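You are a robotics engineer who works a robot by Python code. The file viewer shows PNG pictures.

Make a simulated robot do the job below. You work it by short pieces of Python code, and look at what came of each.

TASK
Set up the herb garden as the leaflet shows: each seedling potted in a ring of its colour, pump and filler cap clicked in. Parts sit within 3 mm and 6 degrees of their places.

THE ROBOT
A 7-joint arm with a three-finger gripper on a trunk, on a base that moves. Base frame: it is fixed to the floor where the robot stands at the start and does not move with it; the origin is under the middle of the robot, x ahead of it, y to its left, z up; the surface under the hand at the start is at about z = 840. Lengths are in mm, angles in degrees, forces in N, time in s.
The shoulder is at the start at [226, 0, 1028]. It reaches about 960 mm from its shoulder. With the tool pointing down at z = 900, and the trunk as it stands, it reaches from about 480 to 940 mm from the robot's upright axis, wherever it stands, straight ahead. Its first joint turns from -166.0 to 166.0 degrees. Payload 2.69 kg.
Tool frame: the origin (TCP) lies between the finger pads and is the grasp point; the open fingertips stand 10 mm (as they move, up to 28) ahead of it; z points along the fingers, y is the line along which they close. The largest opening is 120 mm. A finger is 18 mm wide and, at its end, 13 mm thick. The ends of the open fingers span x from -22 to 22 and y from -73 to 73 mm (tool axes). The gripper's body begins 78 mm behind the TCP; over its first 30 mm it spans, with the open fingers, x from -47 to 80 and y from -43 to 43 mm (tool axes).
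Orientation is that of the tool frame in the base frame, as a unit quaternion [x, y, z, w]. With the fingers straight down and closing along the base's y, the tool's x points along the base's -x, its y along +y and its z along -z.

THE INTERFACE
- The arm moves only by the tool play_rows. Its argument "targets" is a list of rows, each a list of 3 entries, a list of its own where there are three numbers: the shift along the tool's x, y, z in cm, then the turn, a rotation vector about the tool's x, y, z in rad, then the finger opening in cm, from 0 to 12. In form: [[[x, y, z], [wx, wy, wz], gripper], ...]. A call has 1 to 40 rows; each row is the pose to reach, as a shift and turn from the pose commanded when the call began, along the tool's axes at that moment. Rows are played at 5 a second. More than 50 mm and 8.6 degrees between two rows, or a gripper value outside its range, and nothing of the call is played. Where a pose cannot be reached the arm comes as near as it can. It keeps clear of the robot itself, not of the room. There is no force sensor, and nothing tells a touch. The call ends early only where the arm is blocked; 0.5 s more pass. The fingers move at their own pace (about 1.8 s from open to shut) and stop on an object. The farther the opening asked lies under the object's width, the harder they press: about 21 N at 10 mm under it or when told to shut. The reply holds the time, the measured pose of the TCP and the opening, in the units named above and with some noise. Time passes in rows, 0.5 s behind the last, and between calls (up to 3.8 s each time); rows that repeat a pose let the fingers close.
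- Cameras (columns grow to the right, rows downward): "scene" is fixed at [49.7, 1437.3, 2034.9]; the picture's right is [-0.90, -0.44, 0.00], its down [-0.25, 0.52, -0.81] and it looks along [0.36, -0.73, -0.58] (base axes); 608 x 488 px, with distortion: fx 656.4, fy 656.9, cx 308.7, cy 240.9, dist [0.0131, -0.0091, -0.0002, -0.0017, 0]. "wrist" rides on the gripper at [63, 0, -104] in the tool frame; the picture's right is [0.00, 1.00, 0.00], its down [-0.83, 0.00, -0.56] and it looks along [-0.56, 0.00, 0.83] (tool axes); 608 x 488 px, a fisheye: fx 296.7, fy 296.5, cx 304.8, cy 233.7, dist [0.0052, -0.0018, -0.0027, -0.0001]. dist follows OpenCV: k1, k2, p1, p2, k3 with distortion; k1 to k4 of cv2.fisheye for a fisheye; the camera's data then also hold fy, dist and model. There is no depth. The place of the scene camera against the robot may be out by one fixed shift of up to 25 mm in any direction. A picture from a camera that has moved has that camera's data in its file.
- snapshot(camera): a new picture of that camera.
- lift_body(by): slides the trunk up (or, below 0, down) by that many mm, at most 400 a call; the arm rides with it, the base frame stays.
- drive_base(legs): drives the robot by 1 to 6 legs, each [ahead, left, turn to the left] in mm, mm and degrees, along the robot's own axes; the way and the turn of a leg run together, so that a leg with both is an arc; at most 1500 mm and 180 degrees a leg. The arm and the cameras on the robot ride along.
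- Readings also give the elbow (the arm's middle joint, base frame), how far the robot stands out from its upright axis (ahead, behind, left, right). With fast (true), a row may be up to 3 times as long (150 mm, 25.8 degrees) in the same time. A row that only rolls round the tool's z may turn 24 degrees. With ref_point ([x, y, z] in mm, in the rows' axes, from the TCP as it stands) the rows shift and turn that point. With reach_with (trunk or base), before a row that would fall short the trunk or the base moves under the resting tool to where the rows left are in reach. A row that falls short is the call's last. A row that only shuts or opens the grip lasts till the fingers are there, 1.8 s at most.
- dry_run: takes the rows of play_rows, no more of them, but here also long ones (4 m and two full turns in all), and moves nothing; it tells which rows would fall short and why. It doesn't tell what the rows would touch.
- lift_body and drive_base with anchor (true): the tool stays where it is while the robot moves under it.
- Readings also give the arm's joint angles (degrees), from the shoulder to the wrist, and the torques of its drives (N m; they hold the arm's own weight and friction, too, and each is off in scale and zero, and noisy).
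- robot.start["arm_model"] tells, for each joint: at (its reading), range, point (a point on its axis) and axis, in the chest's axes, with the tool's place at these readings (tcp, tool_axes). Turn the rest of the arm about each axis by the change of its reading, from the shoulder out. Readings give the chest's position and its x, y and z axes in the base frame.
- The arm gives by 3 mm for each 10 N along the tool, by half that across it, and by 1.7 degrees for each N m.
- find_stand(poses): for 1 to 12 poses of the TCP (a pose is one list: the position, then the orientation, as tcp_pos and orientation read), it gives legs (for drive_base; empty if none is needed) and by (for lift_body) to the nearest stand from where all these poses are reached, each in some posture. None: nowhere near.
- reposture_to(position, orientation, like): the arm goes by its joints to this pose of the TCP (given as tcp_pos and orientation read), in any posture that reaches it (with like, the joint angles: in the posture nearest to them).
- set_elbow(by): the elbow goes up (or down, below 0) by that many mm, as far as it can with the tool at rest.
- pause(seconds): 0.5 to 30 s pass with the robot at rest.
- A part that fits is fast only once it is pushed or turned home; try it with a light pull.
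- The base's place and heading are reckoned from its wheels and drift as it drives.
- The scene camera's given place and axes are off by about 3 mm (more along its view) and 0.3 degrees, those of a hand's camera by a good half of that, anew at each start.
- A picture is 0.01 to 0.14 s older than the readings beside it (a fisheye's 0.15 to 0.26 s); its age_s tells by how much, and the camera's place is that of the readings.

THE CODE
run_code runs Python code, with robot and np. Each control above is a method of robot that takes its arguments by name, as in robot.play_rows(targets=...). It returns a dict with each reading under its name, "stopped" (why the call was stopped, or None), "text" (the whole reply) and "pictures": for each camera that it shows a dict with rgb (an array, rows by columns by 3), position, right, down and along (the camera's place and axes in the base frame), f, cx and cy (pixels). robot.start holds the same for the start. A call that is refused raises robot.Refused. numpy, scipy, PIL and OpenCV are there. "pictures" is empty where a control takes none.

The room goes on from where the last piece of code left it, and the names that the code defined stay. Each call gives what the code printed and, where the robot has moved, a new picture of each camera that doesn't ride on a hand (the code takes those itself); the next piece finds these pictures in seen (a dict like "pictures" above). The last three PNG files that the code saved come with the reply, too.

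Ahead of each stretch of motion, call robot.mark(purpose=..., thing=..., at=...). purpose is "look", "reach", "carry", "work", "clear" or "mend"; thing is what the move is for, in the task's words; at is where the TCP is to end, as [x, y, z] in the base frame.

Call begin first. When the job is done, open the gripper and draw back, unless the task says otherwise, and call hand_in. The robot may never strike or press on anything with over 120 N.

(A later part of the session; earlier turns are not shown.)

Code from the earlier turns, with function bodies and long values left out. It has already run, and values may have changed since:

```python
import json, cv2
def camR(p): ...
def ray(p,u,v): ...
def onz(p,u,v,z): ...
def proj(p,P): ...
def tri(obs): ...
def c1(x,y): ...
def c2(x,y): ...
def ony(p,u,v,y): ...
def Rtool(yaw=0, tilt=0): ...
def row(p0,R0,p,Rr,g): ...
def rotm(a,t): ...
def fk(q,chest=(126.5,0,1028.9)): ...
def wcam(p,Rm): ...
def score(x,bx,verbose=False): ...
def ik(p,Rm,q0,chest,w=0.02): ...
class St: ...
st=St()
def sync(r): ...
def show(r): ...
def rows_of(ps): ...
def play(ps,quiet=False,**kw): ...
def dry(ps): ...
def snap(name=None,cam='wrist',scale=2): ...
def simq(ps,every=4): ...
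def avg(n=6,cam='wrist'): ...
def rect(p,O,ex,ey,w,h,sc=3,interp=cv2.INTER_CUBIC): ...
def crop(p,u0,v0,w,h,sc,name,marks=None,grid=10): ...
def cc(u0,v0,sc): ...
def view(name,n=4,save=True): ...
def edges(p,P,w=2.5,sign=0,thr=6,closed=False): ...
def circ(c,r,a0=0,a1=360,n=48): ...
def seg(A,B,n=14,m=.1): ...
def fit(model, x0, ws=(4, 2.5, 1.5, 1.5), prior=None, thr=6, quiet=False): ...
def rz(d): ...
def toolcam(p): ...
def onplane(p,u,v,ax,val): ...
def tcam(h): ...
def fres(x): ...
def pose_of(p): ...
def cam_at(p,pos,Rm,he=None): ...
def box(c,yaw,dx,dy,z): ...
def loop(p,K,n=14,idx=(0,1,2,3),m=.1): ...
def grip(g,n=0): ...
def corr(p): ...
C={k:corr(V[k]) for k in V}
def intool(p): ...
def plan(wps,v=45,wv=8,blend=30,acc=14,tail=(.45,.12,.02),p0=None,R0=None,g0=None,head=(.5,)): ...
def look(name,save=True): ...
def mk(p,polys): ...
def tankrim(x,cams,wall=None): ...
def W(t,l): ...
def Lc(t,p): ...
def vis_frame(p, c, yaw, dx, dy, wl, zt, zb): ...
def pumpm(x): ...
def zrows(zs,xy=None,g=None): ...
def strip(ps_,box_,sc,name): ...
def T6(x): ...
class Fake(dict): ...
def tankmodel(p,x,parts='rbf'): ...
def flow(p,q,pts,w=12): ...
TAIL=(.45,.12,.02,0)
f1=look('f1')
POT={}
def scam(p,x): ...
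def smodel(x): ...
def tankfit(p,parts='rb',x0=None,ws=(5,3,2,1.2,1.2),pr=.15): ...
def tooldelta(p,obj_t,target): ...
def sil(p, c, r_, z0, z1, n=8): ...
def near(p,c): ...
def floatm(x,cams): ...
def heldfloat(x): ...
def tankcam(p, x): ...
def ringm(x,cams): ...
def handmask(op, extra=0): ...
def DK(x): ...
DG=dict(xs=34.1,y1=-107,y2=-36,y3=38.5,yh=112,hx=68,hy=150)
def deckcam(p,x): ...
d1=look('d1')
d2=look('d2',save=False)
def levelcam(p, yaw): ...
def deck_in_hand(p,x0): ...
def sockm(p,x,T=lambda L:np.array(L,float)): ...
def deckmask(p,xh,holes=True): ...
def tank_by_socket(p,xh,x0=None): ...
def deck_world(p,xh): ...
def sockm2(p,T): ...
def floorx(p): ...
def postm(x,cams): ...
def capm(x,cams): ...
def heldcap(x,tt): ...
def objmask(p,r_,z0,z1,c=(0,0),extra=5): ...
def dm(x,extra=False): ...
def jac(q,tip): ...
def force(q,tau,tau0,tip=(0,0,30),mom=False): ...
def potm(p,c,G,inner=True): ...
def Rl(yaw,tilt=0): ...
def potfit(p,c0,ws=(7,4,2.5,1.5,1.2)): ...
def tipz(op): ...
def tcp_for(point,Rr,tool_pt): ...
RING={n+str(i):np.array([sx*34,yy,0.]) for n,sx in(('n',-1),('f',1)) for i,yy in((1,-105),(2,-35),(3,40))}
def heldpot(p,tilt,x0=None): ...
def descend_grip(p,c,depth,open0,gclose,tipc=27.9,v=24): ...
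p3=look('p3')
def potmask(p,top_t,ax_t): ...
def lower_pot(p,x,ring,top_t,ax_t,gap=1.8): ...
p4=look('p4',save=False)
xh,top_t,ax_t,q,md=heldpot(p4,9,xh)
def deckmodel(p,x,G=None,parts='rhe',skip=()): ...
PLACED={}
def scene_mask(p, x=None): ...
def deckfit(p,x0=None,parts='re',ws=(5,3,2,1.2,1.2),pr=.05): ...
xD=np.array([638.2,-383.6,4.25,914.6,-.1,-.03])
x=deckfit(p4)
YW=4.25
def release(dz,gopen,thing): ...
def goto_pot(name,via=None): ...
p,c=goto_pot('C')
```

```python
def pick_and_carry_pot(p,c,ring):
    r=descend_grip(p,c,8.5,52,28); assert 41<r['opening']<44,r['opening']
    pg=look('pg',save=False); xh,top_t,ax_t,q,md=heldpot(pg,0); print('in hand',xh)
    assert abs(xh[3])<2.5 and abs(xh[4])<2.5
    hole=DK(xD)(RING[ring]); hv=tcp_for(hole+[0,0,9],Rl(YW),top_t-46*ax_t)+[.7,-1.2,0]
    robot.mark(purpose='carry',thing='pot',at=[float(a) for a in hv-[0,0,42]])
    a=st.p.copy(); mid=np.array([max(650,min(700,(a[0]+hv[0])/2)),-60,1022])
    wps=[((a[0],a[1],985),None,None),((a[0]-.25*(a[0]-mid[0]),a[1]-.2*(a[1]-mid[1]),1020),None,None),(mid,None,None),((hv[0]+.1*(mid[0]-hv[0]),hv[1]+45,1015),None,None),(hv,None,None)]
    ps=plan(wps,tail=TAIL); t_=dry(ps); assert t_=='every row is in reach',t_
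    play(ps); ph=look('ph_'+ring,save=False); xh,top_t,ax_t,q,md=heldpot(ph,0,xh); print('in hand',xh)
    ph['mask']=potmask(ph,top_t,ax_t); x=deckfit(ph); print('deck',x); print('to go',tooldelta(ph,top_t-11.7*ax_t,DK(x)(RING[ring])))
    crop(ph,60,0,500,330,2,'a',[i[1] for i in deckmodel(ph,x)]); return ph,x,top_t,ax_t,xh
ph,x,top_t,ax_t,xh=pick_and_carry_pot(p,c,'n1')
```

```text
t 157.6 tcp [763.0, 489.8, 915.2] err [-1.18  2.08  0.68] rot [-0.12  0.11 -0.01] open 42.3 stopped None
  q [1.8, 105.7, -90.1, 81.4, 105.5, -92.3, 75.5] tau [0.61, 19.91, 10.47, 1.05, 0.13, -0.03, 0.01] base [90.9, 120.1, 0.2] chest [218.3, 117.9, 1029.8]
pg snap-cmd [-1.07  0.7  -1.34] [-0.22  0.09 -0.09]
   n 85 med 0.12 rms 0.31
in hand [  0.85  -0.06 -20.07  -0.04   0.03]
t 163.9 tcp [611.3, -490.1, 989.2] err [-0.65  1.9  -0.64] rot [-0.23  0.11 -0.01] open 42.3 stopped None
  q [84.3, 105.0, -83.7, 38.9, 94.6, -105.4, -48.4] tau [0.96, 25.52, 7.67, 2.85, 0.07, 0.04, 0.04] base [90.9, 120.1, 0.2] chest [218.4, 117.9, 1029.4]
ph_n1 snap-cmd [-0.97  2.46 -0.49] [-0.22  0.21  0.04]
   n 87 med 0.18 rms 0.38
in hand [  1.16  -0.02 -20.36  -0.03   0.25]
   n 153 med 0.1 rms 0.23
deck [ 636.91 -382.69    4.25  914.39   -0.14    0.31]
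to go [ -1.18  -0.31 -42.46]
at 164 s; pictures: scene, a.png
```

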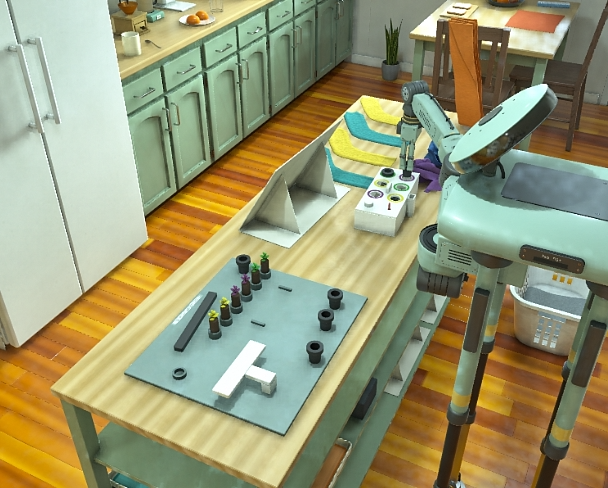

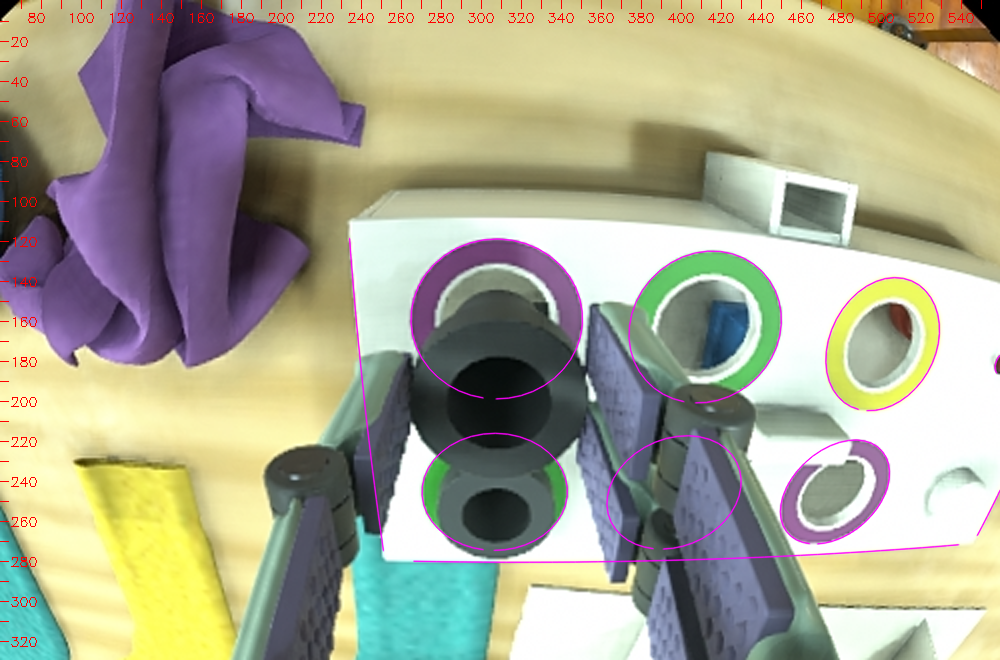

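```python
def set_pot(ph,x,ring,top_t,ax_t,xh):
    r=lower_pot(ph,x,ring,top_t,ax_t,gap=.6); pl=look('pl_'+ring,save=False)
    xh,top_t,ax_t,q,md=heldpot(pl,0,xh); pl['mask']=potmask(pl,top_t,ax_t); x=deckfit(pl,x)
    dl=tooldelta(pl,top_t-11.7*ax_t,DK(x)(RING[ring])); print('left',dl,'deck',x)
    crop(pl,130,60,400,260,3,'b',[i[1] for i in deckmodel(pl,x)])
    assert np.hypot(dl[0],dl[1])<1.5 and -2.5<dl[2]<1.5
    release(0,53,'pot'); PLACED[ring]='pot'
set_pot(ph,x,'n1',top_t,ax_t,xh)
p,c=goto_pot('A')
```

```text
t 166.1 tcp [609.1, -490.1, 948.9] err [-1.67  2.21  0.92] rot [-0.12  0.11 -0.01] open 42.3 stopped None
  q [87.3, 101.2, -83.1, 44.9, 93.1, -102.6, -45.7] tau [0.42, 24.88, 8.31, 2.42, -0.09, -0.07, 0.08] base [90.9, 120.1, 0.2] chest [218.4, 118.0, 1029.4]
pl_n1 snap-cmd [-0.92 -0.8   0.73] [-0.14  0.07  0.03]
   n 75 med 0.23 rms 0.44
   n 144 med 0.1 rms 0.17
left [ 0.74  0.54 -1.88] deck [ 637.52 -385.34    4.18  915.     -0.09    0.13]
t 172.0 tcp [891.2, 138.3, 946.6] err [-0.8  1.3 -0.2] rot [-0.    0.11 -0.12] open 56.9 stopped None
  q [40.1, 107.8, -87.4, 81.1, 107.2, -95.2, 37.9] tau [0.84, 19.88, 11.2, 0.72, 0.07, 0.06, -0.02] base [90.9, 120.1, 0.2] chest [218.8, 117.7, 1028.2]
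p_A snap-cmd [-1.35  1.9  -0.33] [-0.05  0.02 -0.2 ]
   n 69 med 0.12 rms 0.28
pot A [891.97 135.33 894.1 ] moved [-0.03 -1.67 -0.4 ]
at 172 s; pictures: scene, b.png, a.png
```

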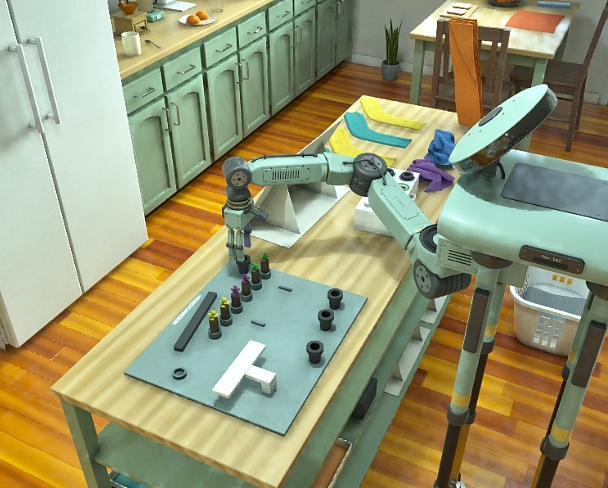

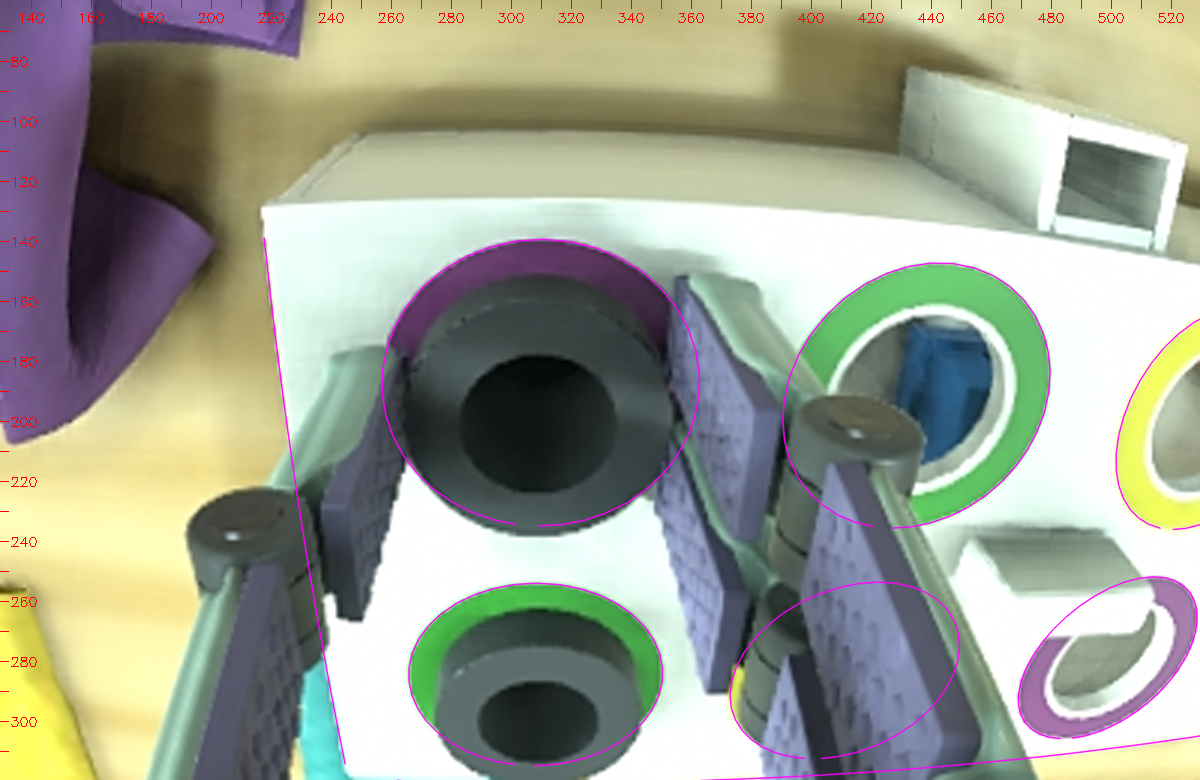

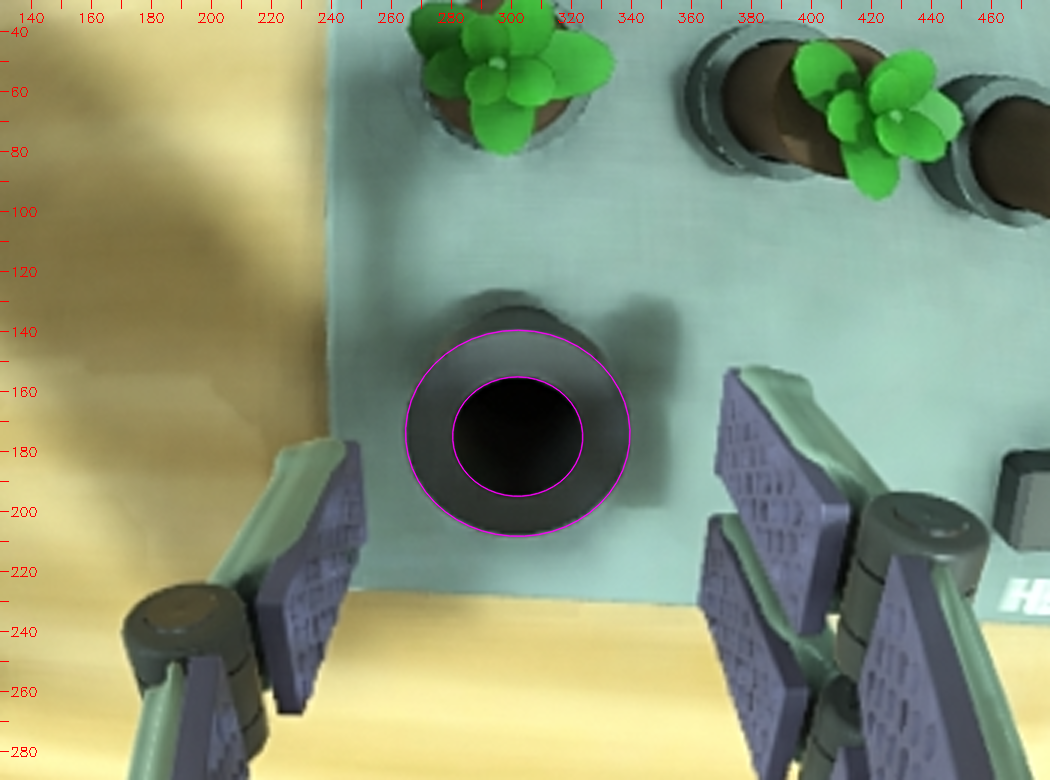

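```python
ph,x,top_t,ax_t,xh=pick_and_carry_pot(p,c,'f2')
dl=tooldelta(ph,top_t-11.7*ax_t,DK(x)(RING['f2'])); assert np.hypot(*dl[:2])<4.5
set_pot(ph,x,'f2',top_t,ax_t,xh)
p,c=goto_pot('D')
```

```text
t 174.5 tcp [893.0, 134.2, 913.8] err [-0.33  0.75 -0.03] rot [-0.01  0.23 -0.12] open 42.1 stopped None
  q [40.7, 105.5, -89.7, 82.6, 105.3, -92.3, 38.0] tau [0.6, 20.35, 11.02, 0.67, 0.09, 0.01, 0.02] base [90.9, 120.1, 0.2] chest [218.7, 117.6, 1029.1]
pg snap-cmd [-1.29  1.32  0.22] [-0.1   0.13 -0.06]
   n 87 med 0.18 rms 0.3
in hand [ -0.52  -0.06 -18.89   0.04   0.2 ]
t 179.3 tcp [676.8, -415.2, 987.6] err [ 0.72  1.91 -0.96] rot [-0.01  0.23 -0.12] open 42.1 stopped None
  q [84.7, 104.8, -81.8, 55.3, 97.7, -105.1, -31.7] tau [1.18, 24.43, 9.68, 2.17, 0.13, -0.15, 0.06] base [90.9, 120.1, 0.2] chest [218.8, 117.5, 1029.0]
ph_f2 snap-cmd [-1.01  2.96 -0.31] [ 0.    0.22 -0.06]
   n 86 med 0.17 rms 0.27
in hand [ -0.57   0.   -18.78  -0.16  -0.03]
   n 244 med 0.11 rms 0.18
deck [ 636.95 -382.47    4.21  914.39   -0.04    0.13]
to go [ -0.97  -0.66 -43.44]
t 181.2 tcp [675.7, -417.5, 945.5] err [ 0.58  0.27 -0.23] rot [-0.    0.11 -0.12] open 42.1 stopped None
  q [86.7, 101.9, -83.7, 59.5, 97.2, -101.4, -30.1] tau [0.86, 23.91, 9.94, 1.89, -0.12, -0.09, -0.01] base [90.9, 120.1, 0.2] chest [217.9, 118.6, 1026.8]
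pl_f2 snap-cmd [-0.53  1.13 -0.24] [-0.06  0.1  -0.03]
   n 83 med 0.21 rms 0.44
   n 212 med 0.17 rms 0.25
left [ 0.7   0.74 -0.82] deck [ 637.81 -383.71    4.25  914.73   -0.09    0.14]
t 187.5 tcp [547.6, 368.9, 946.1] err [-1.3   1.46 -0.7 ] rot [-0.11 -0.   -0.12] open 57.3 stopped None
  q [22.1, 108.4, -71.6, 129.2, 115.7, -91.9, 106.3] tau [0.96, 12.04, 9.75, -0.41, 0.08, 0.08, -0.02] base [90.9, 120.1, 0.2] chest [219.6, 118.4, 1030.6]
p_D snap-cmd [-0.57  1.57 -0.04] [-0.07  0.04 -0.16]
   n 68 med 0.16 rms 0.28
pot D [548.43 367.29 894.91] moved [-0.47 -0.16 -0.77]
at 188 s; pictures: scene, b.png, a.png
```

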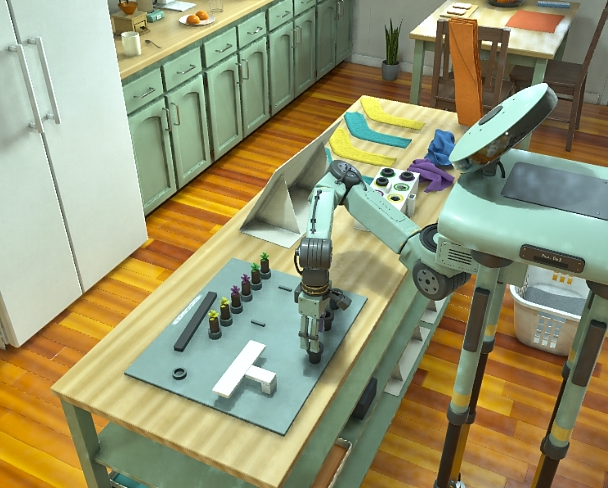

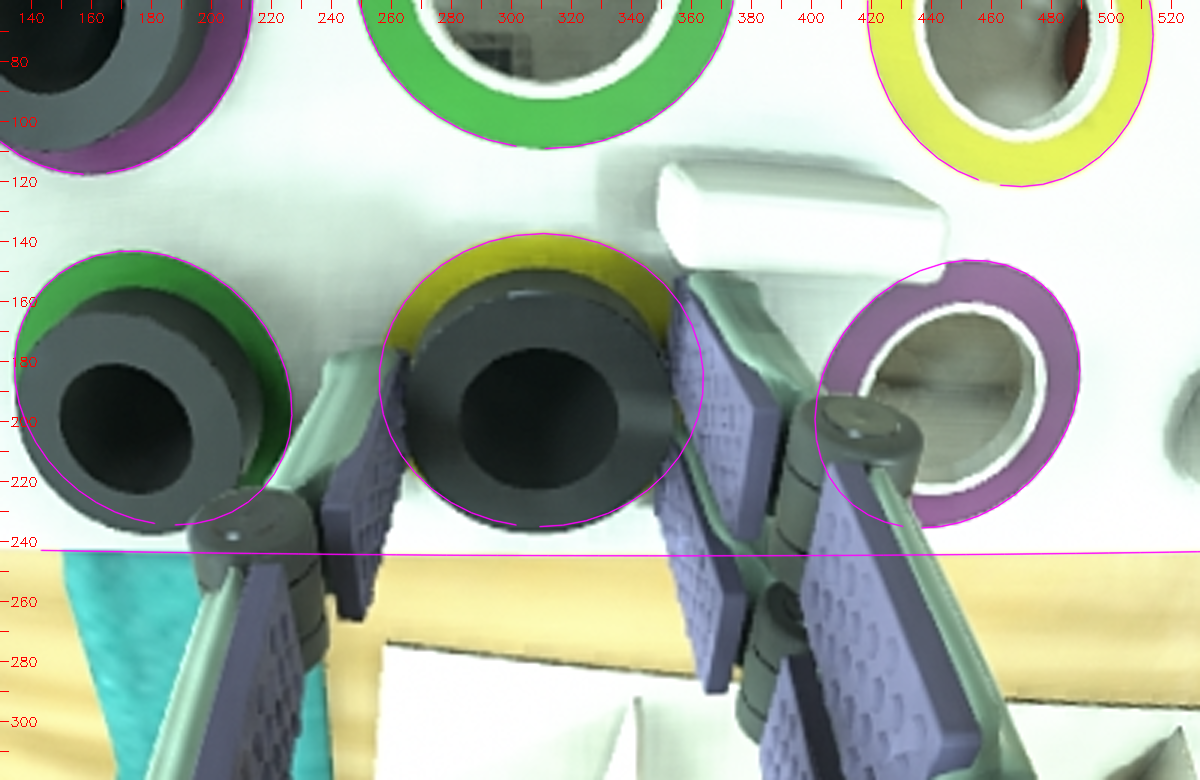

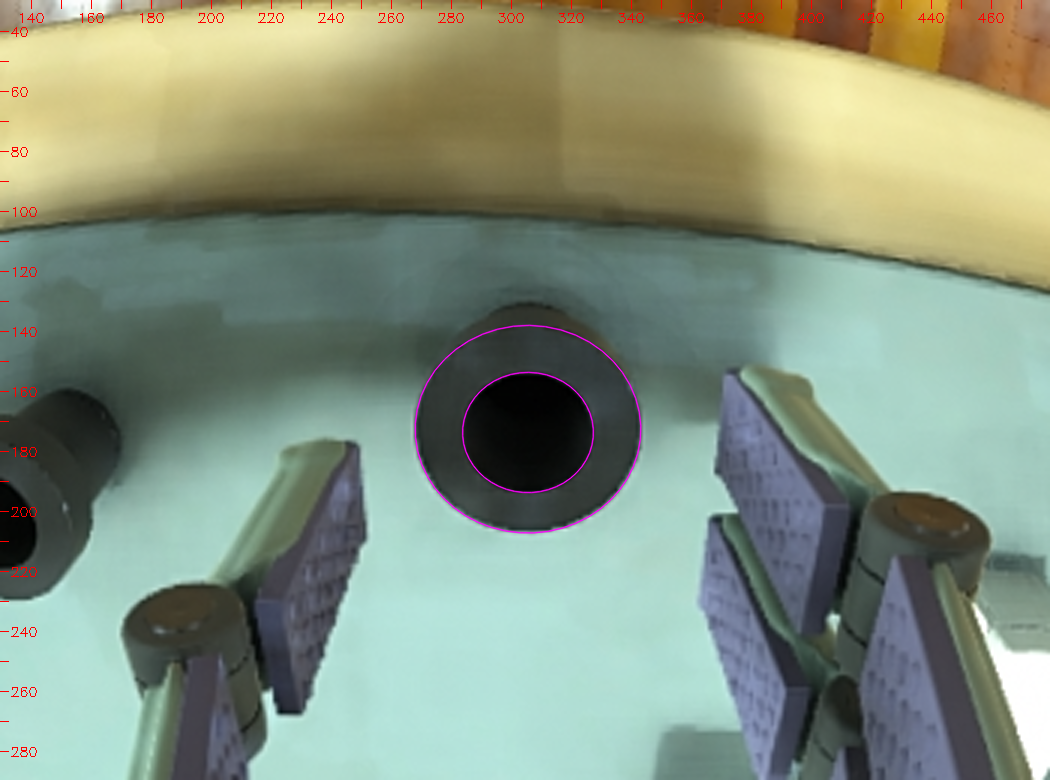

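```python
def lower_pot(p,x,ring,top_t,ax_t,gap=1.8):
    tgt=st.p+tooldelta(p,top_t-11.7*ax_t,DK(x)(RING[ring]))+[.6,.5,gap-.4]
    ps=plan([((tgt[0],tgt[1],st.p[2]-9),None,None),(tgt,None,None)],v=16,acc=7,blend=5,tail=TAIL); return play(ps)
ph,x,top_t,ax_t,xh=pick_and_carry_pot(p,c,'n2')
dl=tooldelta(ph,top_t-11.7*ax_t,DK(x)(RING['n2'])); assert np.hypot(*dl[:2])<4.5
set_pot(ph,x,'n2',top_t,ax_t,xh)
p,c=goto_pot('E')
```

```text
t 189.9 tcp [549.9, 366.7, 913.1] err [ 0.88  0.95 -1.26] rot [ 0.    0.   -0.12] open 42.2 stopped None
  q [22.2, 106.2, -75.7, 131.6, 111.5, -89.6, 107.1] tau [0.53, 12.73, 9.69, 0.09, 0.09, 0.05, 0.0] base [90.9, 120.1, 0.2] chest [219.6, 118.4, 1030.6]
pg snap-cmd [ 0.87  0.47 -0.36] [-0.01  0.   -0.16]
   n 86 med 0.24 rms 0.36
in hand [ -0.5    0.34 -19.4   -0.25   0.29]
t 195.4 tcp [607.6, -421.5, 988.6] err [-0.73  0.81 -0.44] rot [-0.    0.11 -0.12] open 42.2 stopped None
  q [95.9, 104.2, -79.3, 66.1, 99.0, -105.2, -31.6] tau [0.5, 22.31, 10.19, 2.18, 0.1, -0.01, 0.02] base [90.9, 120.1, 0.2] chest [218.5, 118.6, 1028.5]
ph_n2 snap-cmd [-1.19  0.25  0.52] [-0.09  0.02 -0.1 ]
   n 87 med 0.19 rms 0.36
in hand [ -0.62   0.35 -18.95  -0.28   0.06]
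   n 137 med 0.1 rms 0.15
deck [ 636.93 -384.25    4.17  916.19   -0.12   -0.02]
to go [ -0.9    0.22 -42.66]
t 197.3 tcp [607.2, -420.0, 946.1] err [-0.83  1.59 -0.48] rot [-0.11 -0.   -0.12] open 42.2 stopped None
  q [97.8, 101.0, -81.3, 70.5, 97.6, -101.7, -29.8] tau [0.08, 21.76, 10.58, 1.89, 0.3, -0.15, -0.02] base [90.9, 120.1, 0.2] chest [216.9, 118.5, 1029.0]
pl_n2 snap-cmd [-1.13  2.31 -0.93] [-0.01  0.04 -0.06]
   n 71 med 0.19 rms 0.37
   n 130 med 0.12 rms 0.19
left [-0.02 -0.7  -1.16] deck [ 637.31 -382.35    4.22  914.04    0.02    0.02]
t 202.8 tcp [574.2, 250.4, 946.8] err [-0.06  1.6  -0.  ] rot [-0.23  0.11 -0.12] open 56.7 stopped None
  q [47.6, 108.0, -66.1, 137.4, 119.6, -92.1, 89.9] tau [1.0, 11.03, 8.93, -0.86, 0.07, 0.07, -0.03] base [90.9, 120.1, 0.2] chest [218.5, 118.4, 1028.1]
p_E snap-cmd [-0.29  0.82 -0.64] [-0.17  0.11 -0.08]
   n 68 med 0.15 rms 0.26
pot E [573.55 247.95 894.39] moved [-0.71 -0.85 -1.02]
at 203 s; pictures: scene, b.png, a.png
```

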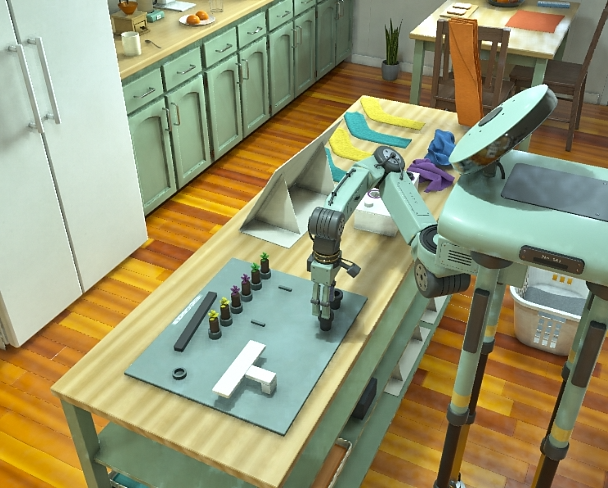

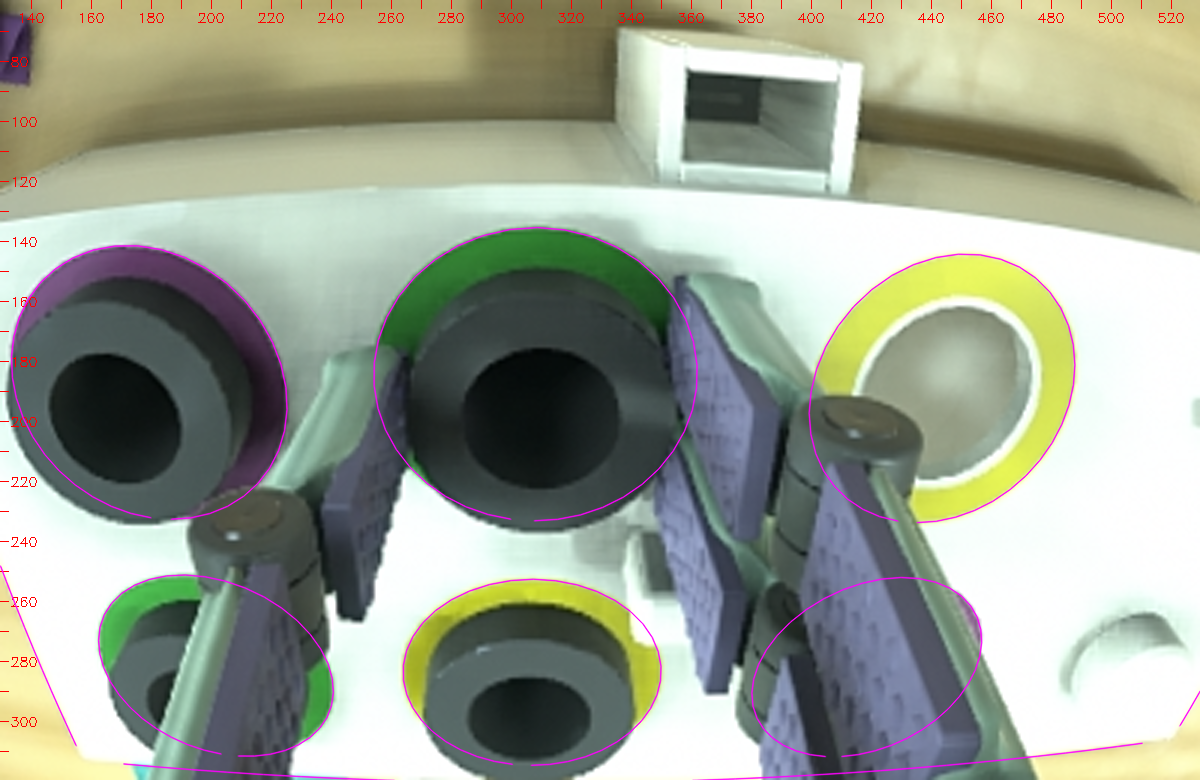

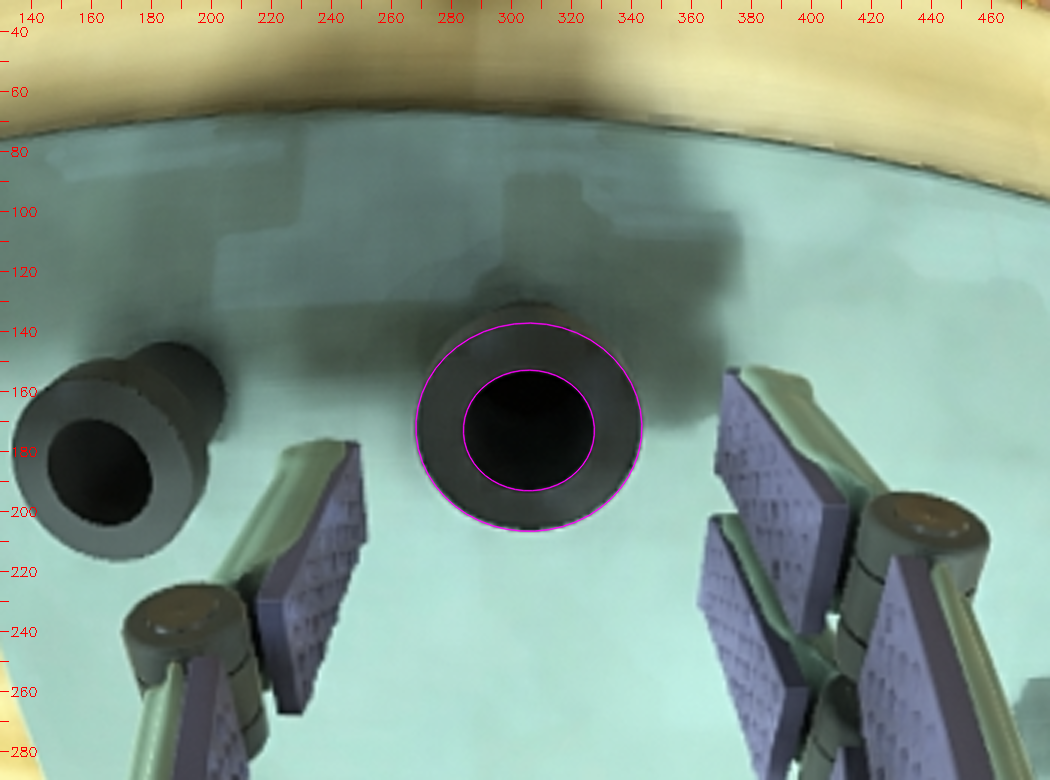

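```python
def lower_pot(p,x,ring,top_t,ax_t,gap=1.8):
    tgt=st.p+tooldelta(p,top_t-11.7*ax_t,DK(x)(RING[ring]))+[.5,.1,gap-.6]
    ps=plan([((tgt[0],tgt[1],st.p[2]-9),None,None),(tgt,None,None)],v=16,acc=7,blend=5,tail=TAIL); return play(ps)
ph,x,top_t,ax_t,xh=pick_and_carry_pot(p,c,'f3')
dl=tooldelta(ph,top_t-11.7*ax_t,DK(x)(RING['f3'])); assert np.hypot(*dl[:2])<4.5
set_pot(ph,x,'f3',top_t,ax_t,xh)
p,c=goto_pot('F')
```

```text
t 205.3 tcp [573.4, 249.2, 913.7] err [-0.49  1.99 -0.73] rot [-0.12  0.11 -0.12] open 42.0 stopped None
  q [47.6, 106.1, -70.8, 140.2, 114.8, -89.5, 90.9] tau [0.68, 11.35, 8.69, -0.44, 0.06, 0.06, 0.02] base [90.9, 120.1, 0.2] chest [218.5, 118.4, 1028.1]
pg snap-cmd [0.18 1.71 0.46] [-0.02  0.   -0.15]
   n 87 med 0.16 rms 0.34
in hand [  0.94   0.48 -19.37  -0.01   0.25]
t 210.0 tcp [667.6, -341.5, 989.0] err [-1.55  1.42  0.09] rot [-0.12  0.11 -0.12] open 42.0 stopped None
  q [92.3, 104.2, -77.7, 76.4, 101.2, -104.9, -17.2] tau [0.61, 20.99, 10.74, 1.87, 0.08, 0.04, 0.03] base [90.9, 120.1, 0.2] chest [218.6, 117.4, 1029.0]
ph_f3 snap-cmd [-1.56  0.44  0.06] [-0.1   0.11 -0.01]
   n 88 med 0.21 rms 0.29
in hand [  0.9    0.56 -19.14  -0.22   0.08]
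   n 231 med 0.11 rms 0.16
deck [ 637.13 -383.35    4.28  914.27   -0.05    0.05]
to go [ -0.32   1.03 -43.93]
t 211.9 tcp [668.9, -340.7, 944.9] err [-0.43  1.09 -0.09] rot [-0.12  0.11 -0.12] open 42.0 stopped None
  q [93.6, 101.4, -80.2, 80.1, 99.6, -101.4, -15.8] tau [0.43, 20.06, 10.53, 2.02, 0.13, -0.03, 0.01] base [90.9, 120.1, 0.2] chest [219.1, 118.0, 1027.1]
pl_f3 snap-cmd [-2.62  0.99  1.15] [-0.06  0.15 -0.11]
   n 70 med 0.53 rms 0.64
   n 199 med 0.16 rms 0.25
left [-2.11 -0.89  1.55] deck [ 636.   -383.31    4.15  915.      0.      0.17]
Traceback (most recent call last):
  File "code104", line 7, in <module>
    set_pot(ph,x,'f3',top_t,ax_t,xh)
    ~~~~~~~^^^^^^^^^^^^^^^^^^^^^^^^^
  File "code101", line 7, in set_pot
    assert np.hypot(dl[0],dl[1])<1.5 and -2.5<dl[2]<1.5
           ^^^^^^^^^^^^^^^^^^^^^^^^^^^^^^^^^^^^^^^^^^^^
AssertionError
at 212 s; pictures: scene, a.png, b.png
```

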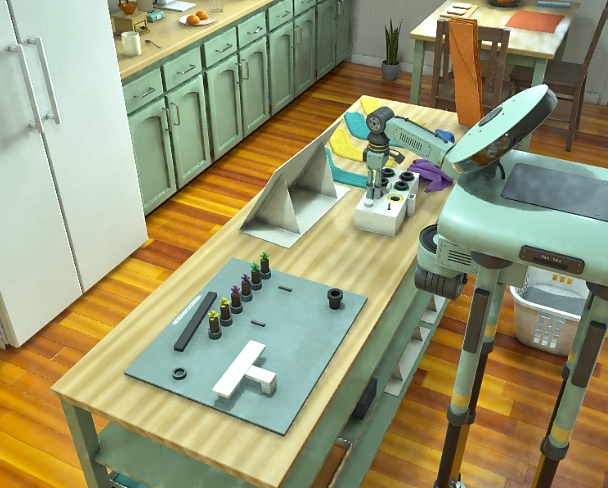

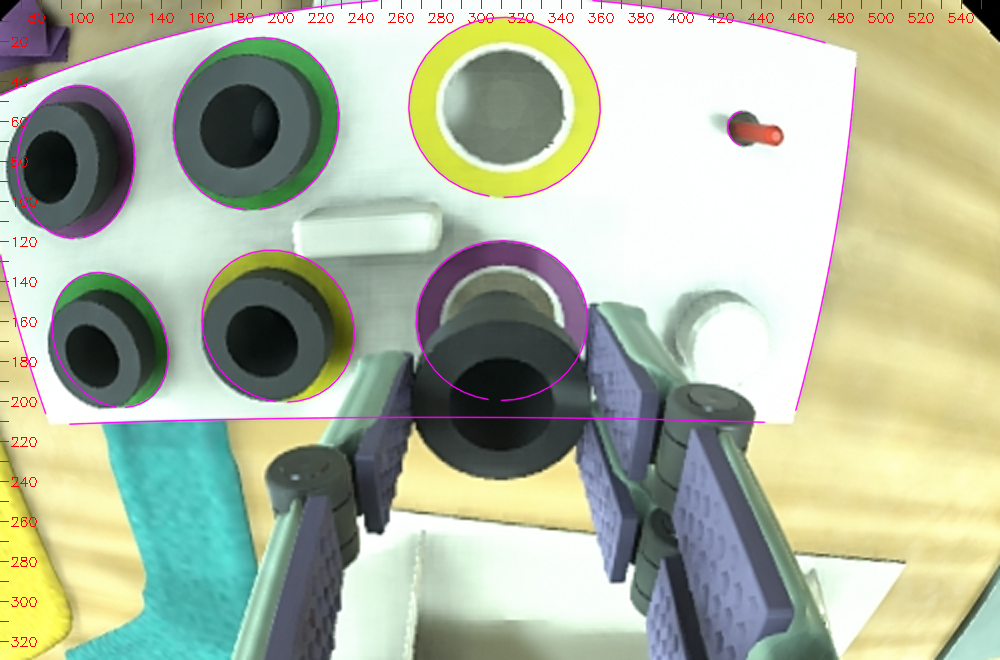

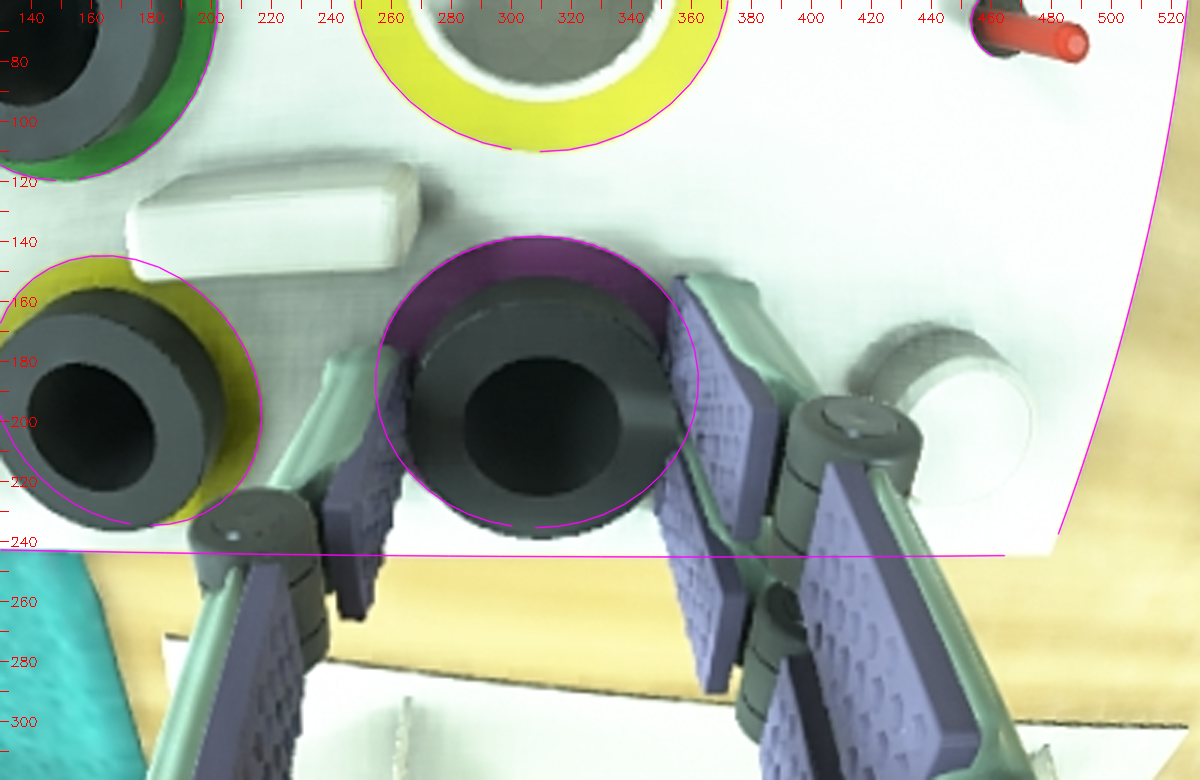

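```python
pl=C['pl_f3']; x=deckfit(pl,x); dl=tooldelta(pl,top_t-11.7*ax_t,DK(x)(RING['f3'])); print(dl, flow(ph,pl,[(310,178),(310,225),(285,202),(336,202)],5).T)
assert np.hypot(dl[0],dl[1])<1.5 and -2.5<dl[2]<1.5
def set_pot(ph,x,ring,top_t,ax_t,xh):
    r=lower_pot(ph,x,ring,top_t,ax_t,gap=.6); pl=look('pl_'+ring,save=False)
    pl['mask']=potmask(pl,top_t,ax_t); x=deckfit(pl,x)
    dl=tooldelta(pl,top_t-11.7*ax_t,DK(x)(RING[ring])); print('left',dl,'deck',x)
    crop(pl,130,60,400,260,3,'b',[i[1] for i in deckmodel(pl,x)])
    assert np.hypot(dl[0],dl[1])<1.5 and -2.5<dl[2]<1.5
release(0,53,'pot'); PLACED['f3']='pot'
p,c=goto_pot('F')
```

```text
n 199 med 0.16 rms 0.25
[-0.46 -0.7  -0.39] [[-0.17 -0.06 -0.17 -0.09]
 [ 0.04 -0.26 -0.14  0.04]]
t 216.8 tcp [587.0, 162.0, 947.1] err [-0.56  1.52  0.3 ] rot [-0.34 -0.13 -0.01] open 57.5 stopped None
  q [67.3, 108.1, -64.5, 140.1, 120.8, -91.6, 73.0] tau [0.32, 11.48, 8.62, -1.05, 0.17, 0.06, 0.05] base [90.9, 120.1, 0.2] chest [217.4, 118.0, 1027.6]
p_F snap-cmd [-1.09  1.06 -0.63] [-0.31  0.   -0.01]
   n 68 med 0.16 rms 0.3
pot F [586.79 160.73 894.99] moved [-0.77  0.25 -0.04]
at 217 s; pictures: scene, a.png
```

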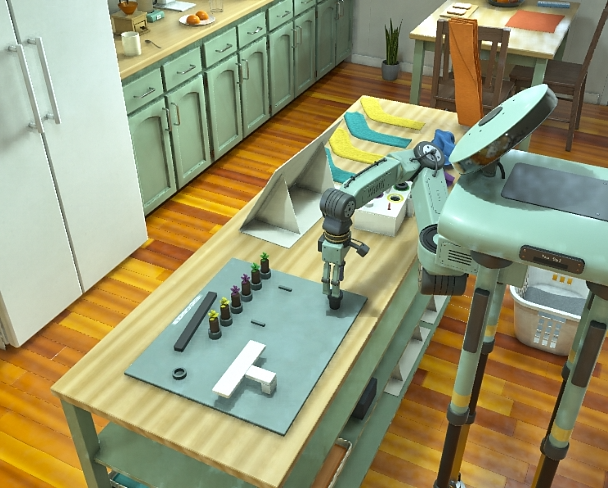

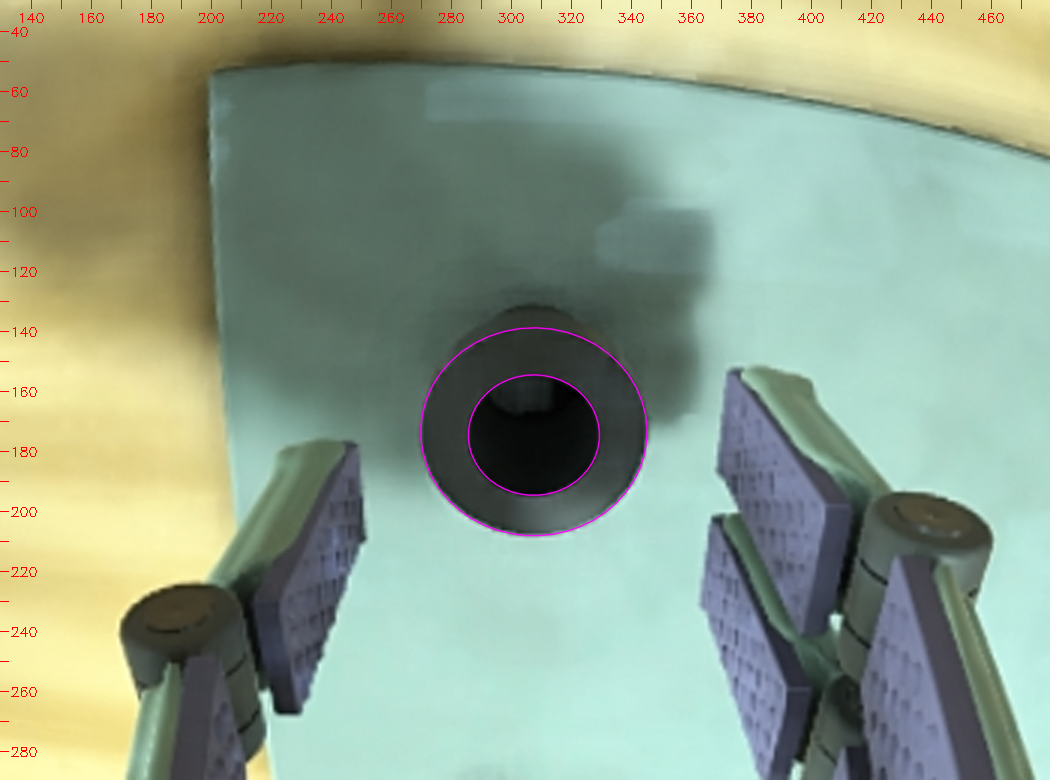

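```python
ph,x,top_t,ax_t,xh=pick_and_carry_pot(p,c,'n3')
dl=tooldelta(ph,top_t-11.7*ax_t,DK(x)(RING['n3'])); assert np.hypot(*dl[:2])<4.5
set_pot(ph,x,'n3',top_t,ax_t,xh)
crop(d2,0,20,180,260,5,'a'); crop(f1,195,290,220,80,6,'c')
```

```text
t 219.1 tcp [587.2, 160.6, 913.9] err [-0.68  0.78 -1.12] rot [-0.11 -0.12  0.11] open 41.7 stopped None
  q [67.1, 106.3, -69.5, 142.5, 115.8, -89.1, 73.9] tau [0.58, 11.17, 8.31, -0.52, 0.08, 0.01, -0.01] base [90.9, 120.1, 0.2] chest [217.4, 118.0, 1027.7]
pg snap-cmd [-1.49  0.55  0.73] [-0.28 -0.06 -0.04]
   n 85 med 0.19 rms 0.32
in hand [  0.34  -0.05 -20.22  -0.06   0.4 ]
t 223.5 tcp [603.0, -346.1, 988.5] err [ 1.    1.24 -1.23] rot [-0.11 -0.    0.11] open 41.7 stopped None
  q [103.5, 106.8, -78.9, 85.5, 106.0, -101.8, -19.0] tau [1.17, 19.15, 11.12, 0.86, 0.16, 0.04, -0.03] base [90.9, 120.1, 0.2] chest [217.8, 118.3, 1029.3]
ph_n3 snap-cmd [-0.37  0.42 -1.17] [-0.21  0.03 -0.05]
   n 86 med 0.17 rms 0.29
in hand [  0.37   0.01 -20.04  -0.26   0.31]
   n 160 med 0.11 rms 0.16
deck [ 637.26 -384.44    4.2   913.32   -0.04   -0.02]
to go [ -1.51   0.02 -43.53]
t 225.4 tcp [600.1, -345.6, 946.0] err [-0.89  1.62 -0.2 ] rot [-0.11 -0.23  0.11] open 41.7 stopped None
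  q [104.6, 102.9, -80.6, 89.0, 102.8, -99.2, -17.8] tau [0.67, 18.08, 10.57, 1.36, 0.09, -0.08, -0.03] base [90.9, 120.1, 0.2] chest [217.6, 118.5, 1029.4]
pl_n3 snap-cmd [-0.72  0.7   1.03] [-0.17 -0.22 -0.12]
   n 161 med 0.13 rms 0.17
left [ 0.43  0.36 -0.31] deck [ 637.93 -383.71    4.15  915.26   -0.07   -0.06]
at 225 s; pictures: scene, b.png, a.png, c.png
```

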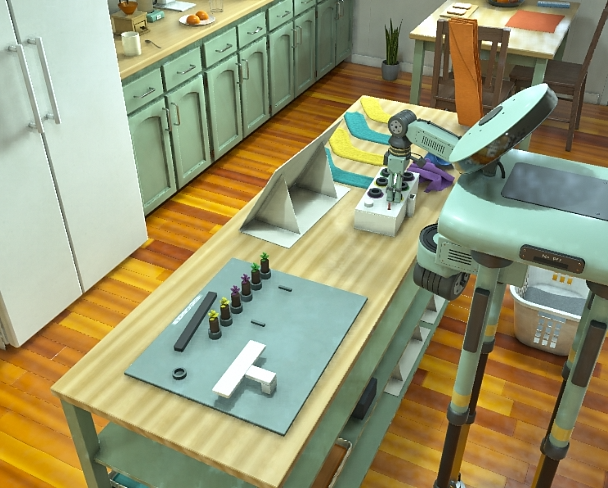

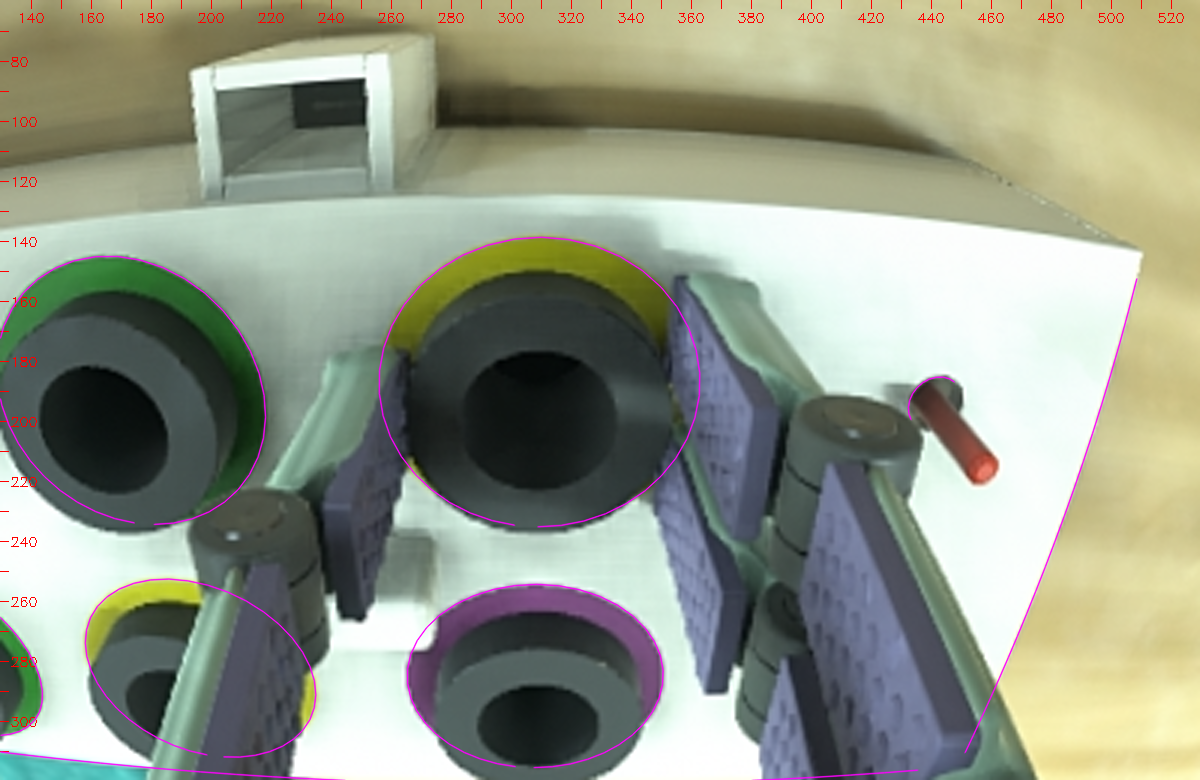

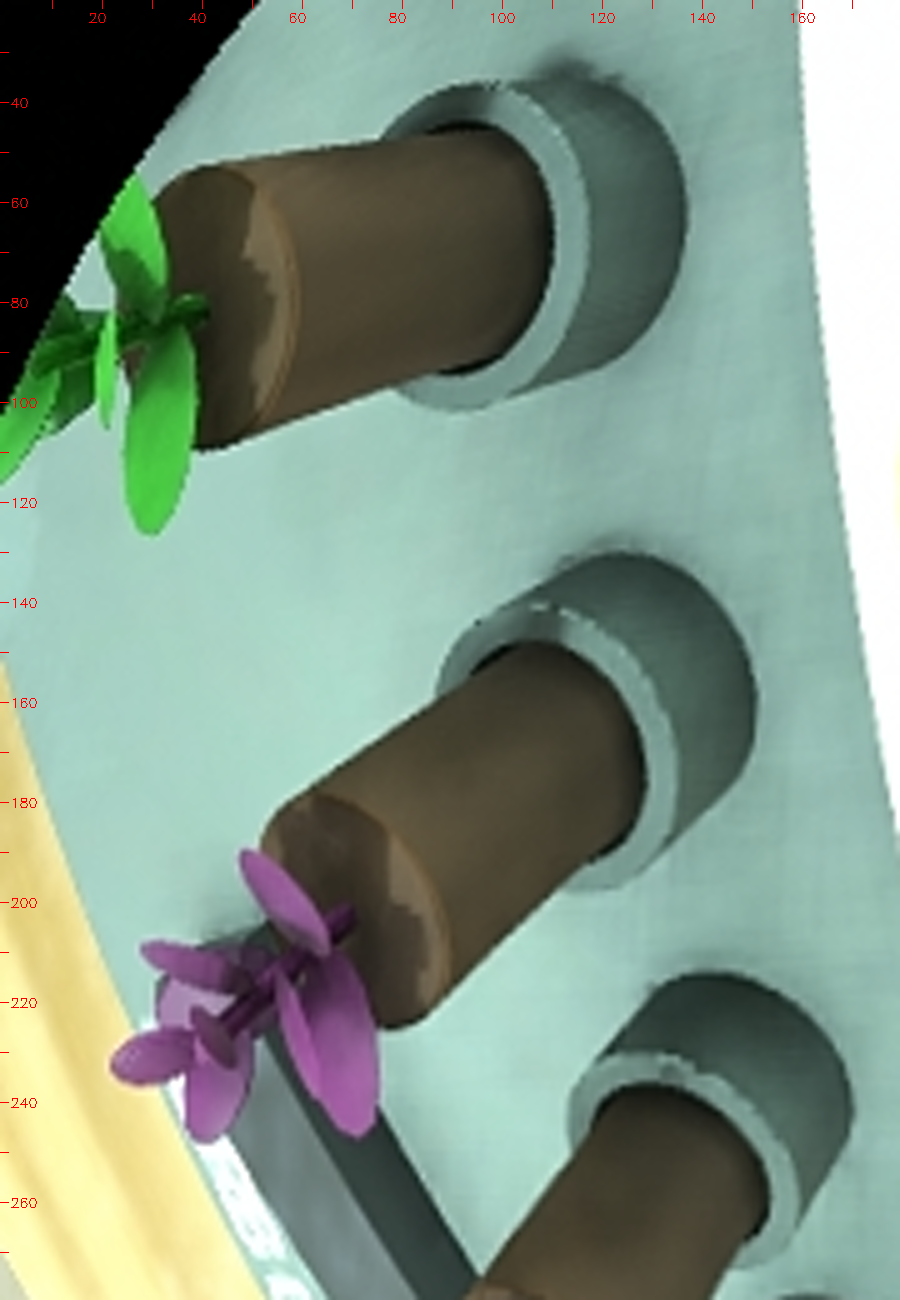

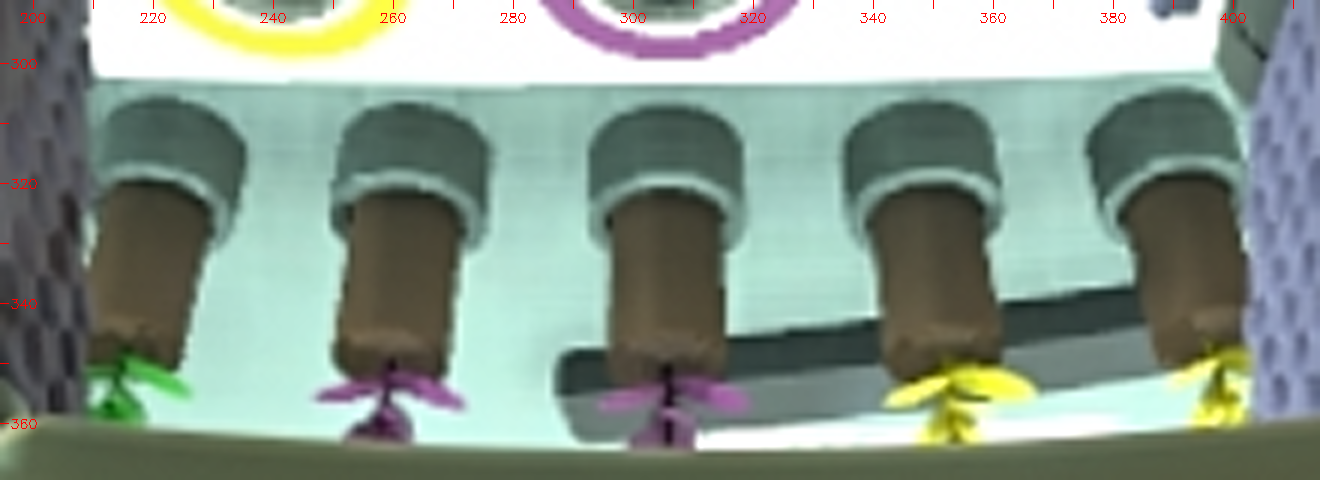

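```python
def seedm(p,c,zt,r_,zh,rh,zm,top=True):
    a0=near(p,c); o=sil(p,c,r_,zh+14,zt-2,8)
    if top: o+=[(p,circ([c[0],c[1],zt],r_,a0-70,a0+70,12))]
    o+=[(p,circ([c[0],c[1],zh],rh,a0-110,a0+110,22)),(p,circ([c[0],c[1],zm],rh,a0-70,a0+70,14))]
    return o
def nomask(p): q=dict(p); q.pop('mask',None); return q
SEED={}
for n,y0,cams in (('g2',189,['d1','d2']),('p1',244,['d1','d2','f1']),('p2',299,['d1','f1','m2']),('y1',354,['f1','m2','m1']),('y2',409,['m2','m1','p_C']),('g1',134,['m1','m2'])):
    cs_=[C[k] for k in cams]; x0=[822-(y0-134)*.017,y0,904,11.5,866,15.5,849]
    xx=fit(lambda x:sum([seedm(p,x[:2],*x[2:]) for p in cs_],[]),x0,ws=(5,3,2,1.5,1.2),thr=3); SEED[n]=xx; print(n,xx)
xx=SEED['p1']; crop(d2,0,110,180,160,7,'a',[i[1] for i in seedm(d2,xx[:2],*xx[2:])])
sd=cc(0,20,5); s1=cc(0,0,.5)
print('leaf tips',[tri([(d2,*sd(*q2)),(d1,q1[0]/2-.25,q1[1]/2-.25)]) for q2,q1 in [((150,535),(207,200)),((358,1137),(250,388)),((243,850),(231,296)),((205,1142),(205,384)),((112,1068),(181,358))]])
```

```text
n 45 med 0.42 rms 0.65
g2 [820.29 186.66 905.66   8.14 873.26  16.41 854.53]
   n 100 med 0.56 rms 0.72
p1 [820.58 240.87 904.62   7.98 871.64  15.74 849.42]
   n 127 med 0.43 rms 0.58
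p2 [820.21 294.55 910.87  13.81 869.97  14.71 847.69]
   n 152 med 0.3 rms 0.52
y1 [820.31 350.48 906.87  11.98 869.78  13.12 844.88]
   n 105 med 0.41 rms 0.59
y2 [816.29 405.65 906.46   9.68 870.74  14.95 851.75]
   n 85 med 0.27 rms 0.55
g1 [823.84 133.65 908.74  11.58 871.78  12.65 846.31]
leaf tips [(array([821.05, 197.79, 916.1 ]), [array([-0.5, -1.9]), array([0.2, 1.4])]), (array([818.  , 251.19, 917.33]), [array([-1.2, -1.4]), array([0.8, 1.1])]), (array([816.  , 223.3 , 919.33]), [array([-0.6, -1. ]), array([0.3, 0.8])]), (array([824.7 , 244.15, 928.44]), [array([-1.1, -1.4]), array([0.7, 1.1])]), (array([827.12, 234.5 , 932.53]), [array([-0.8, -1.3]), array([0.5, 1. ])])]
at 225 s; pictures: a.png
```

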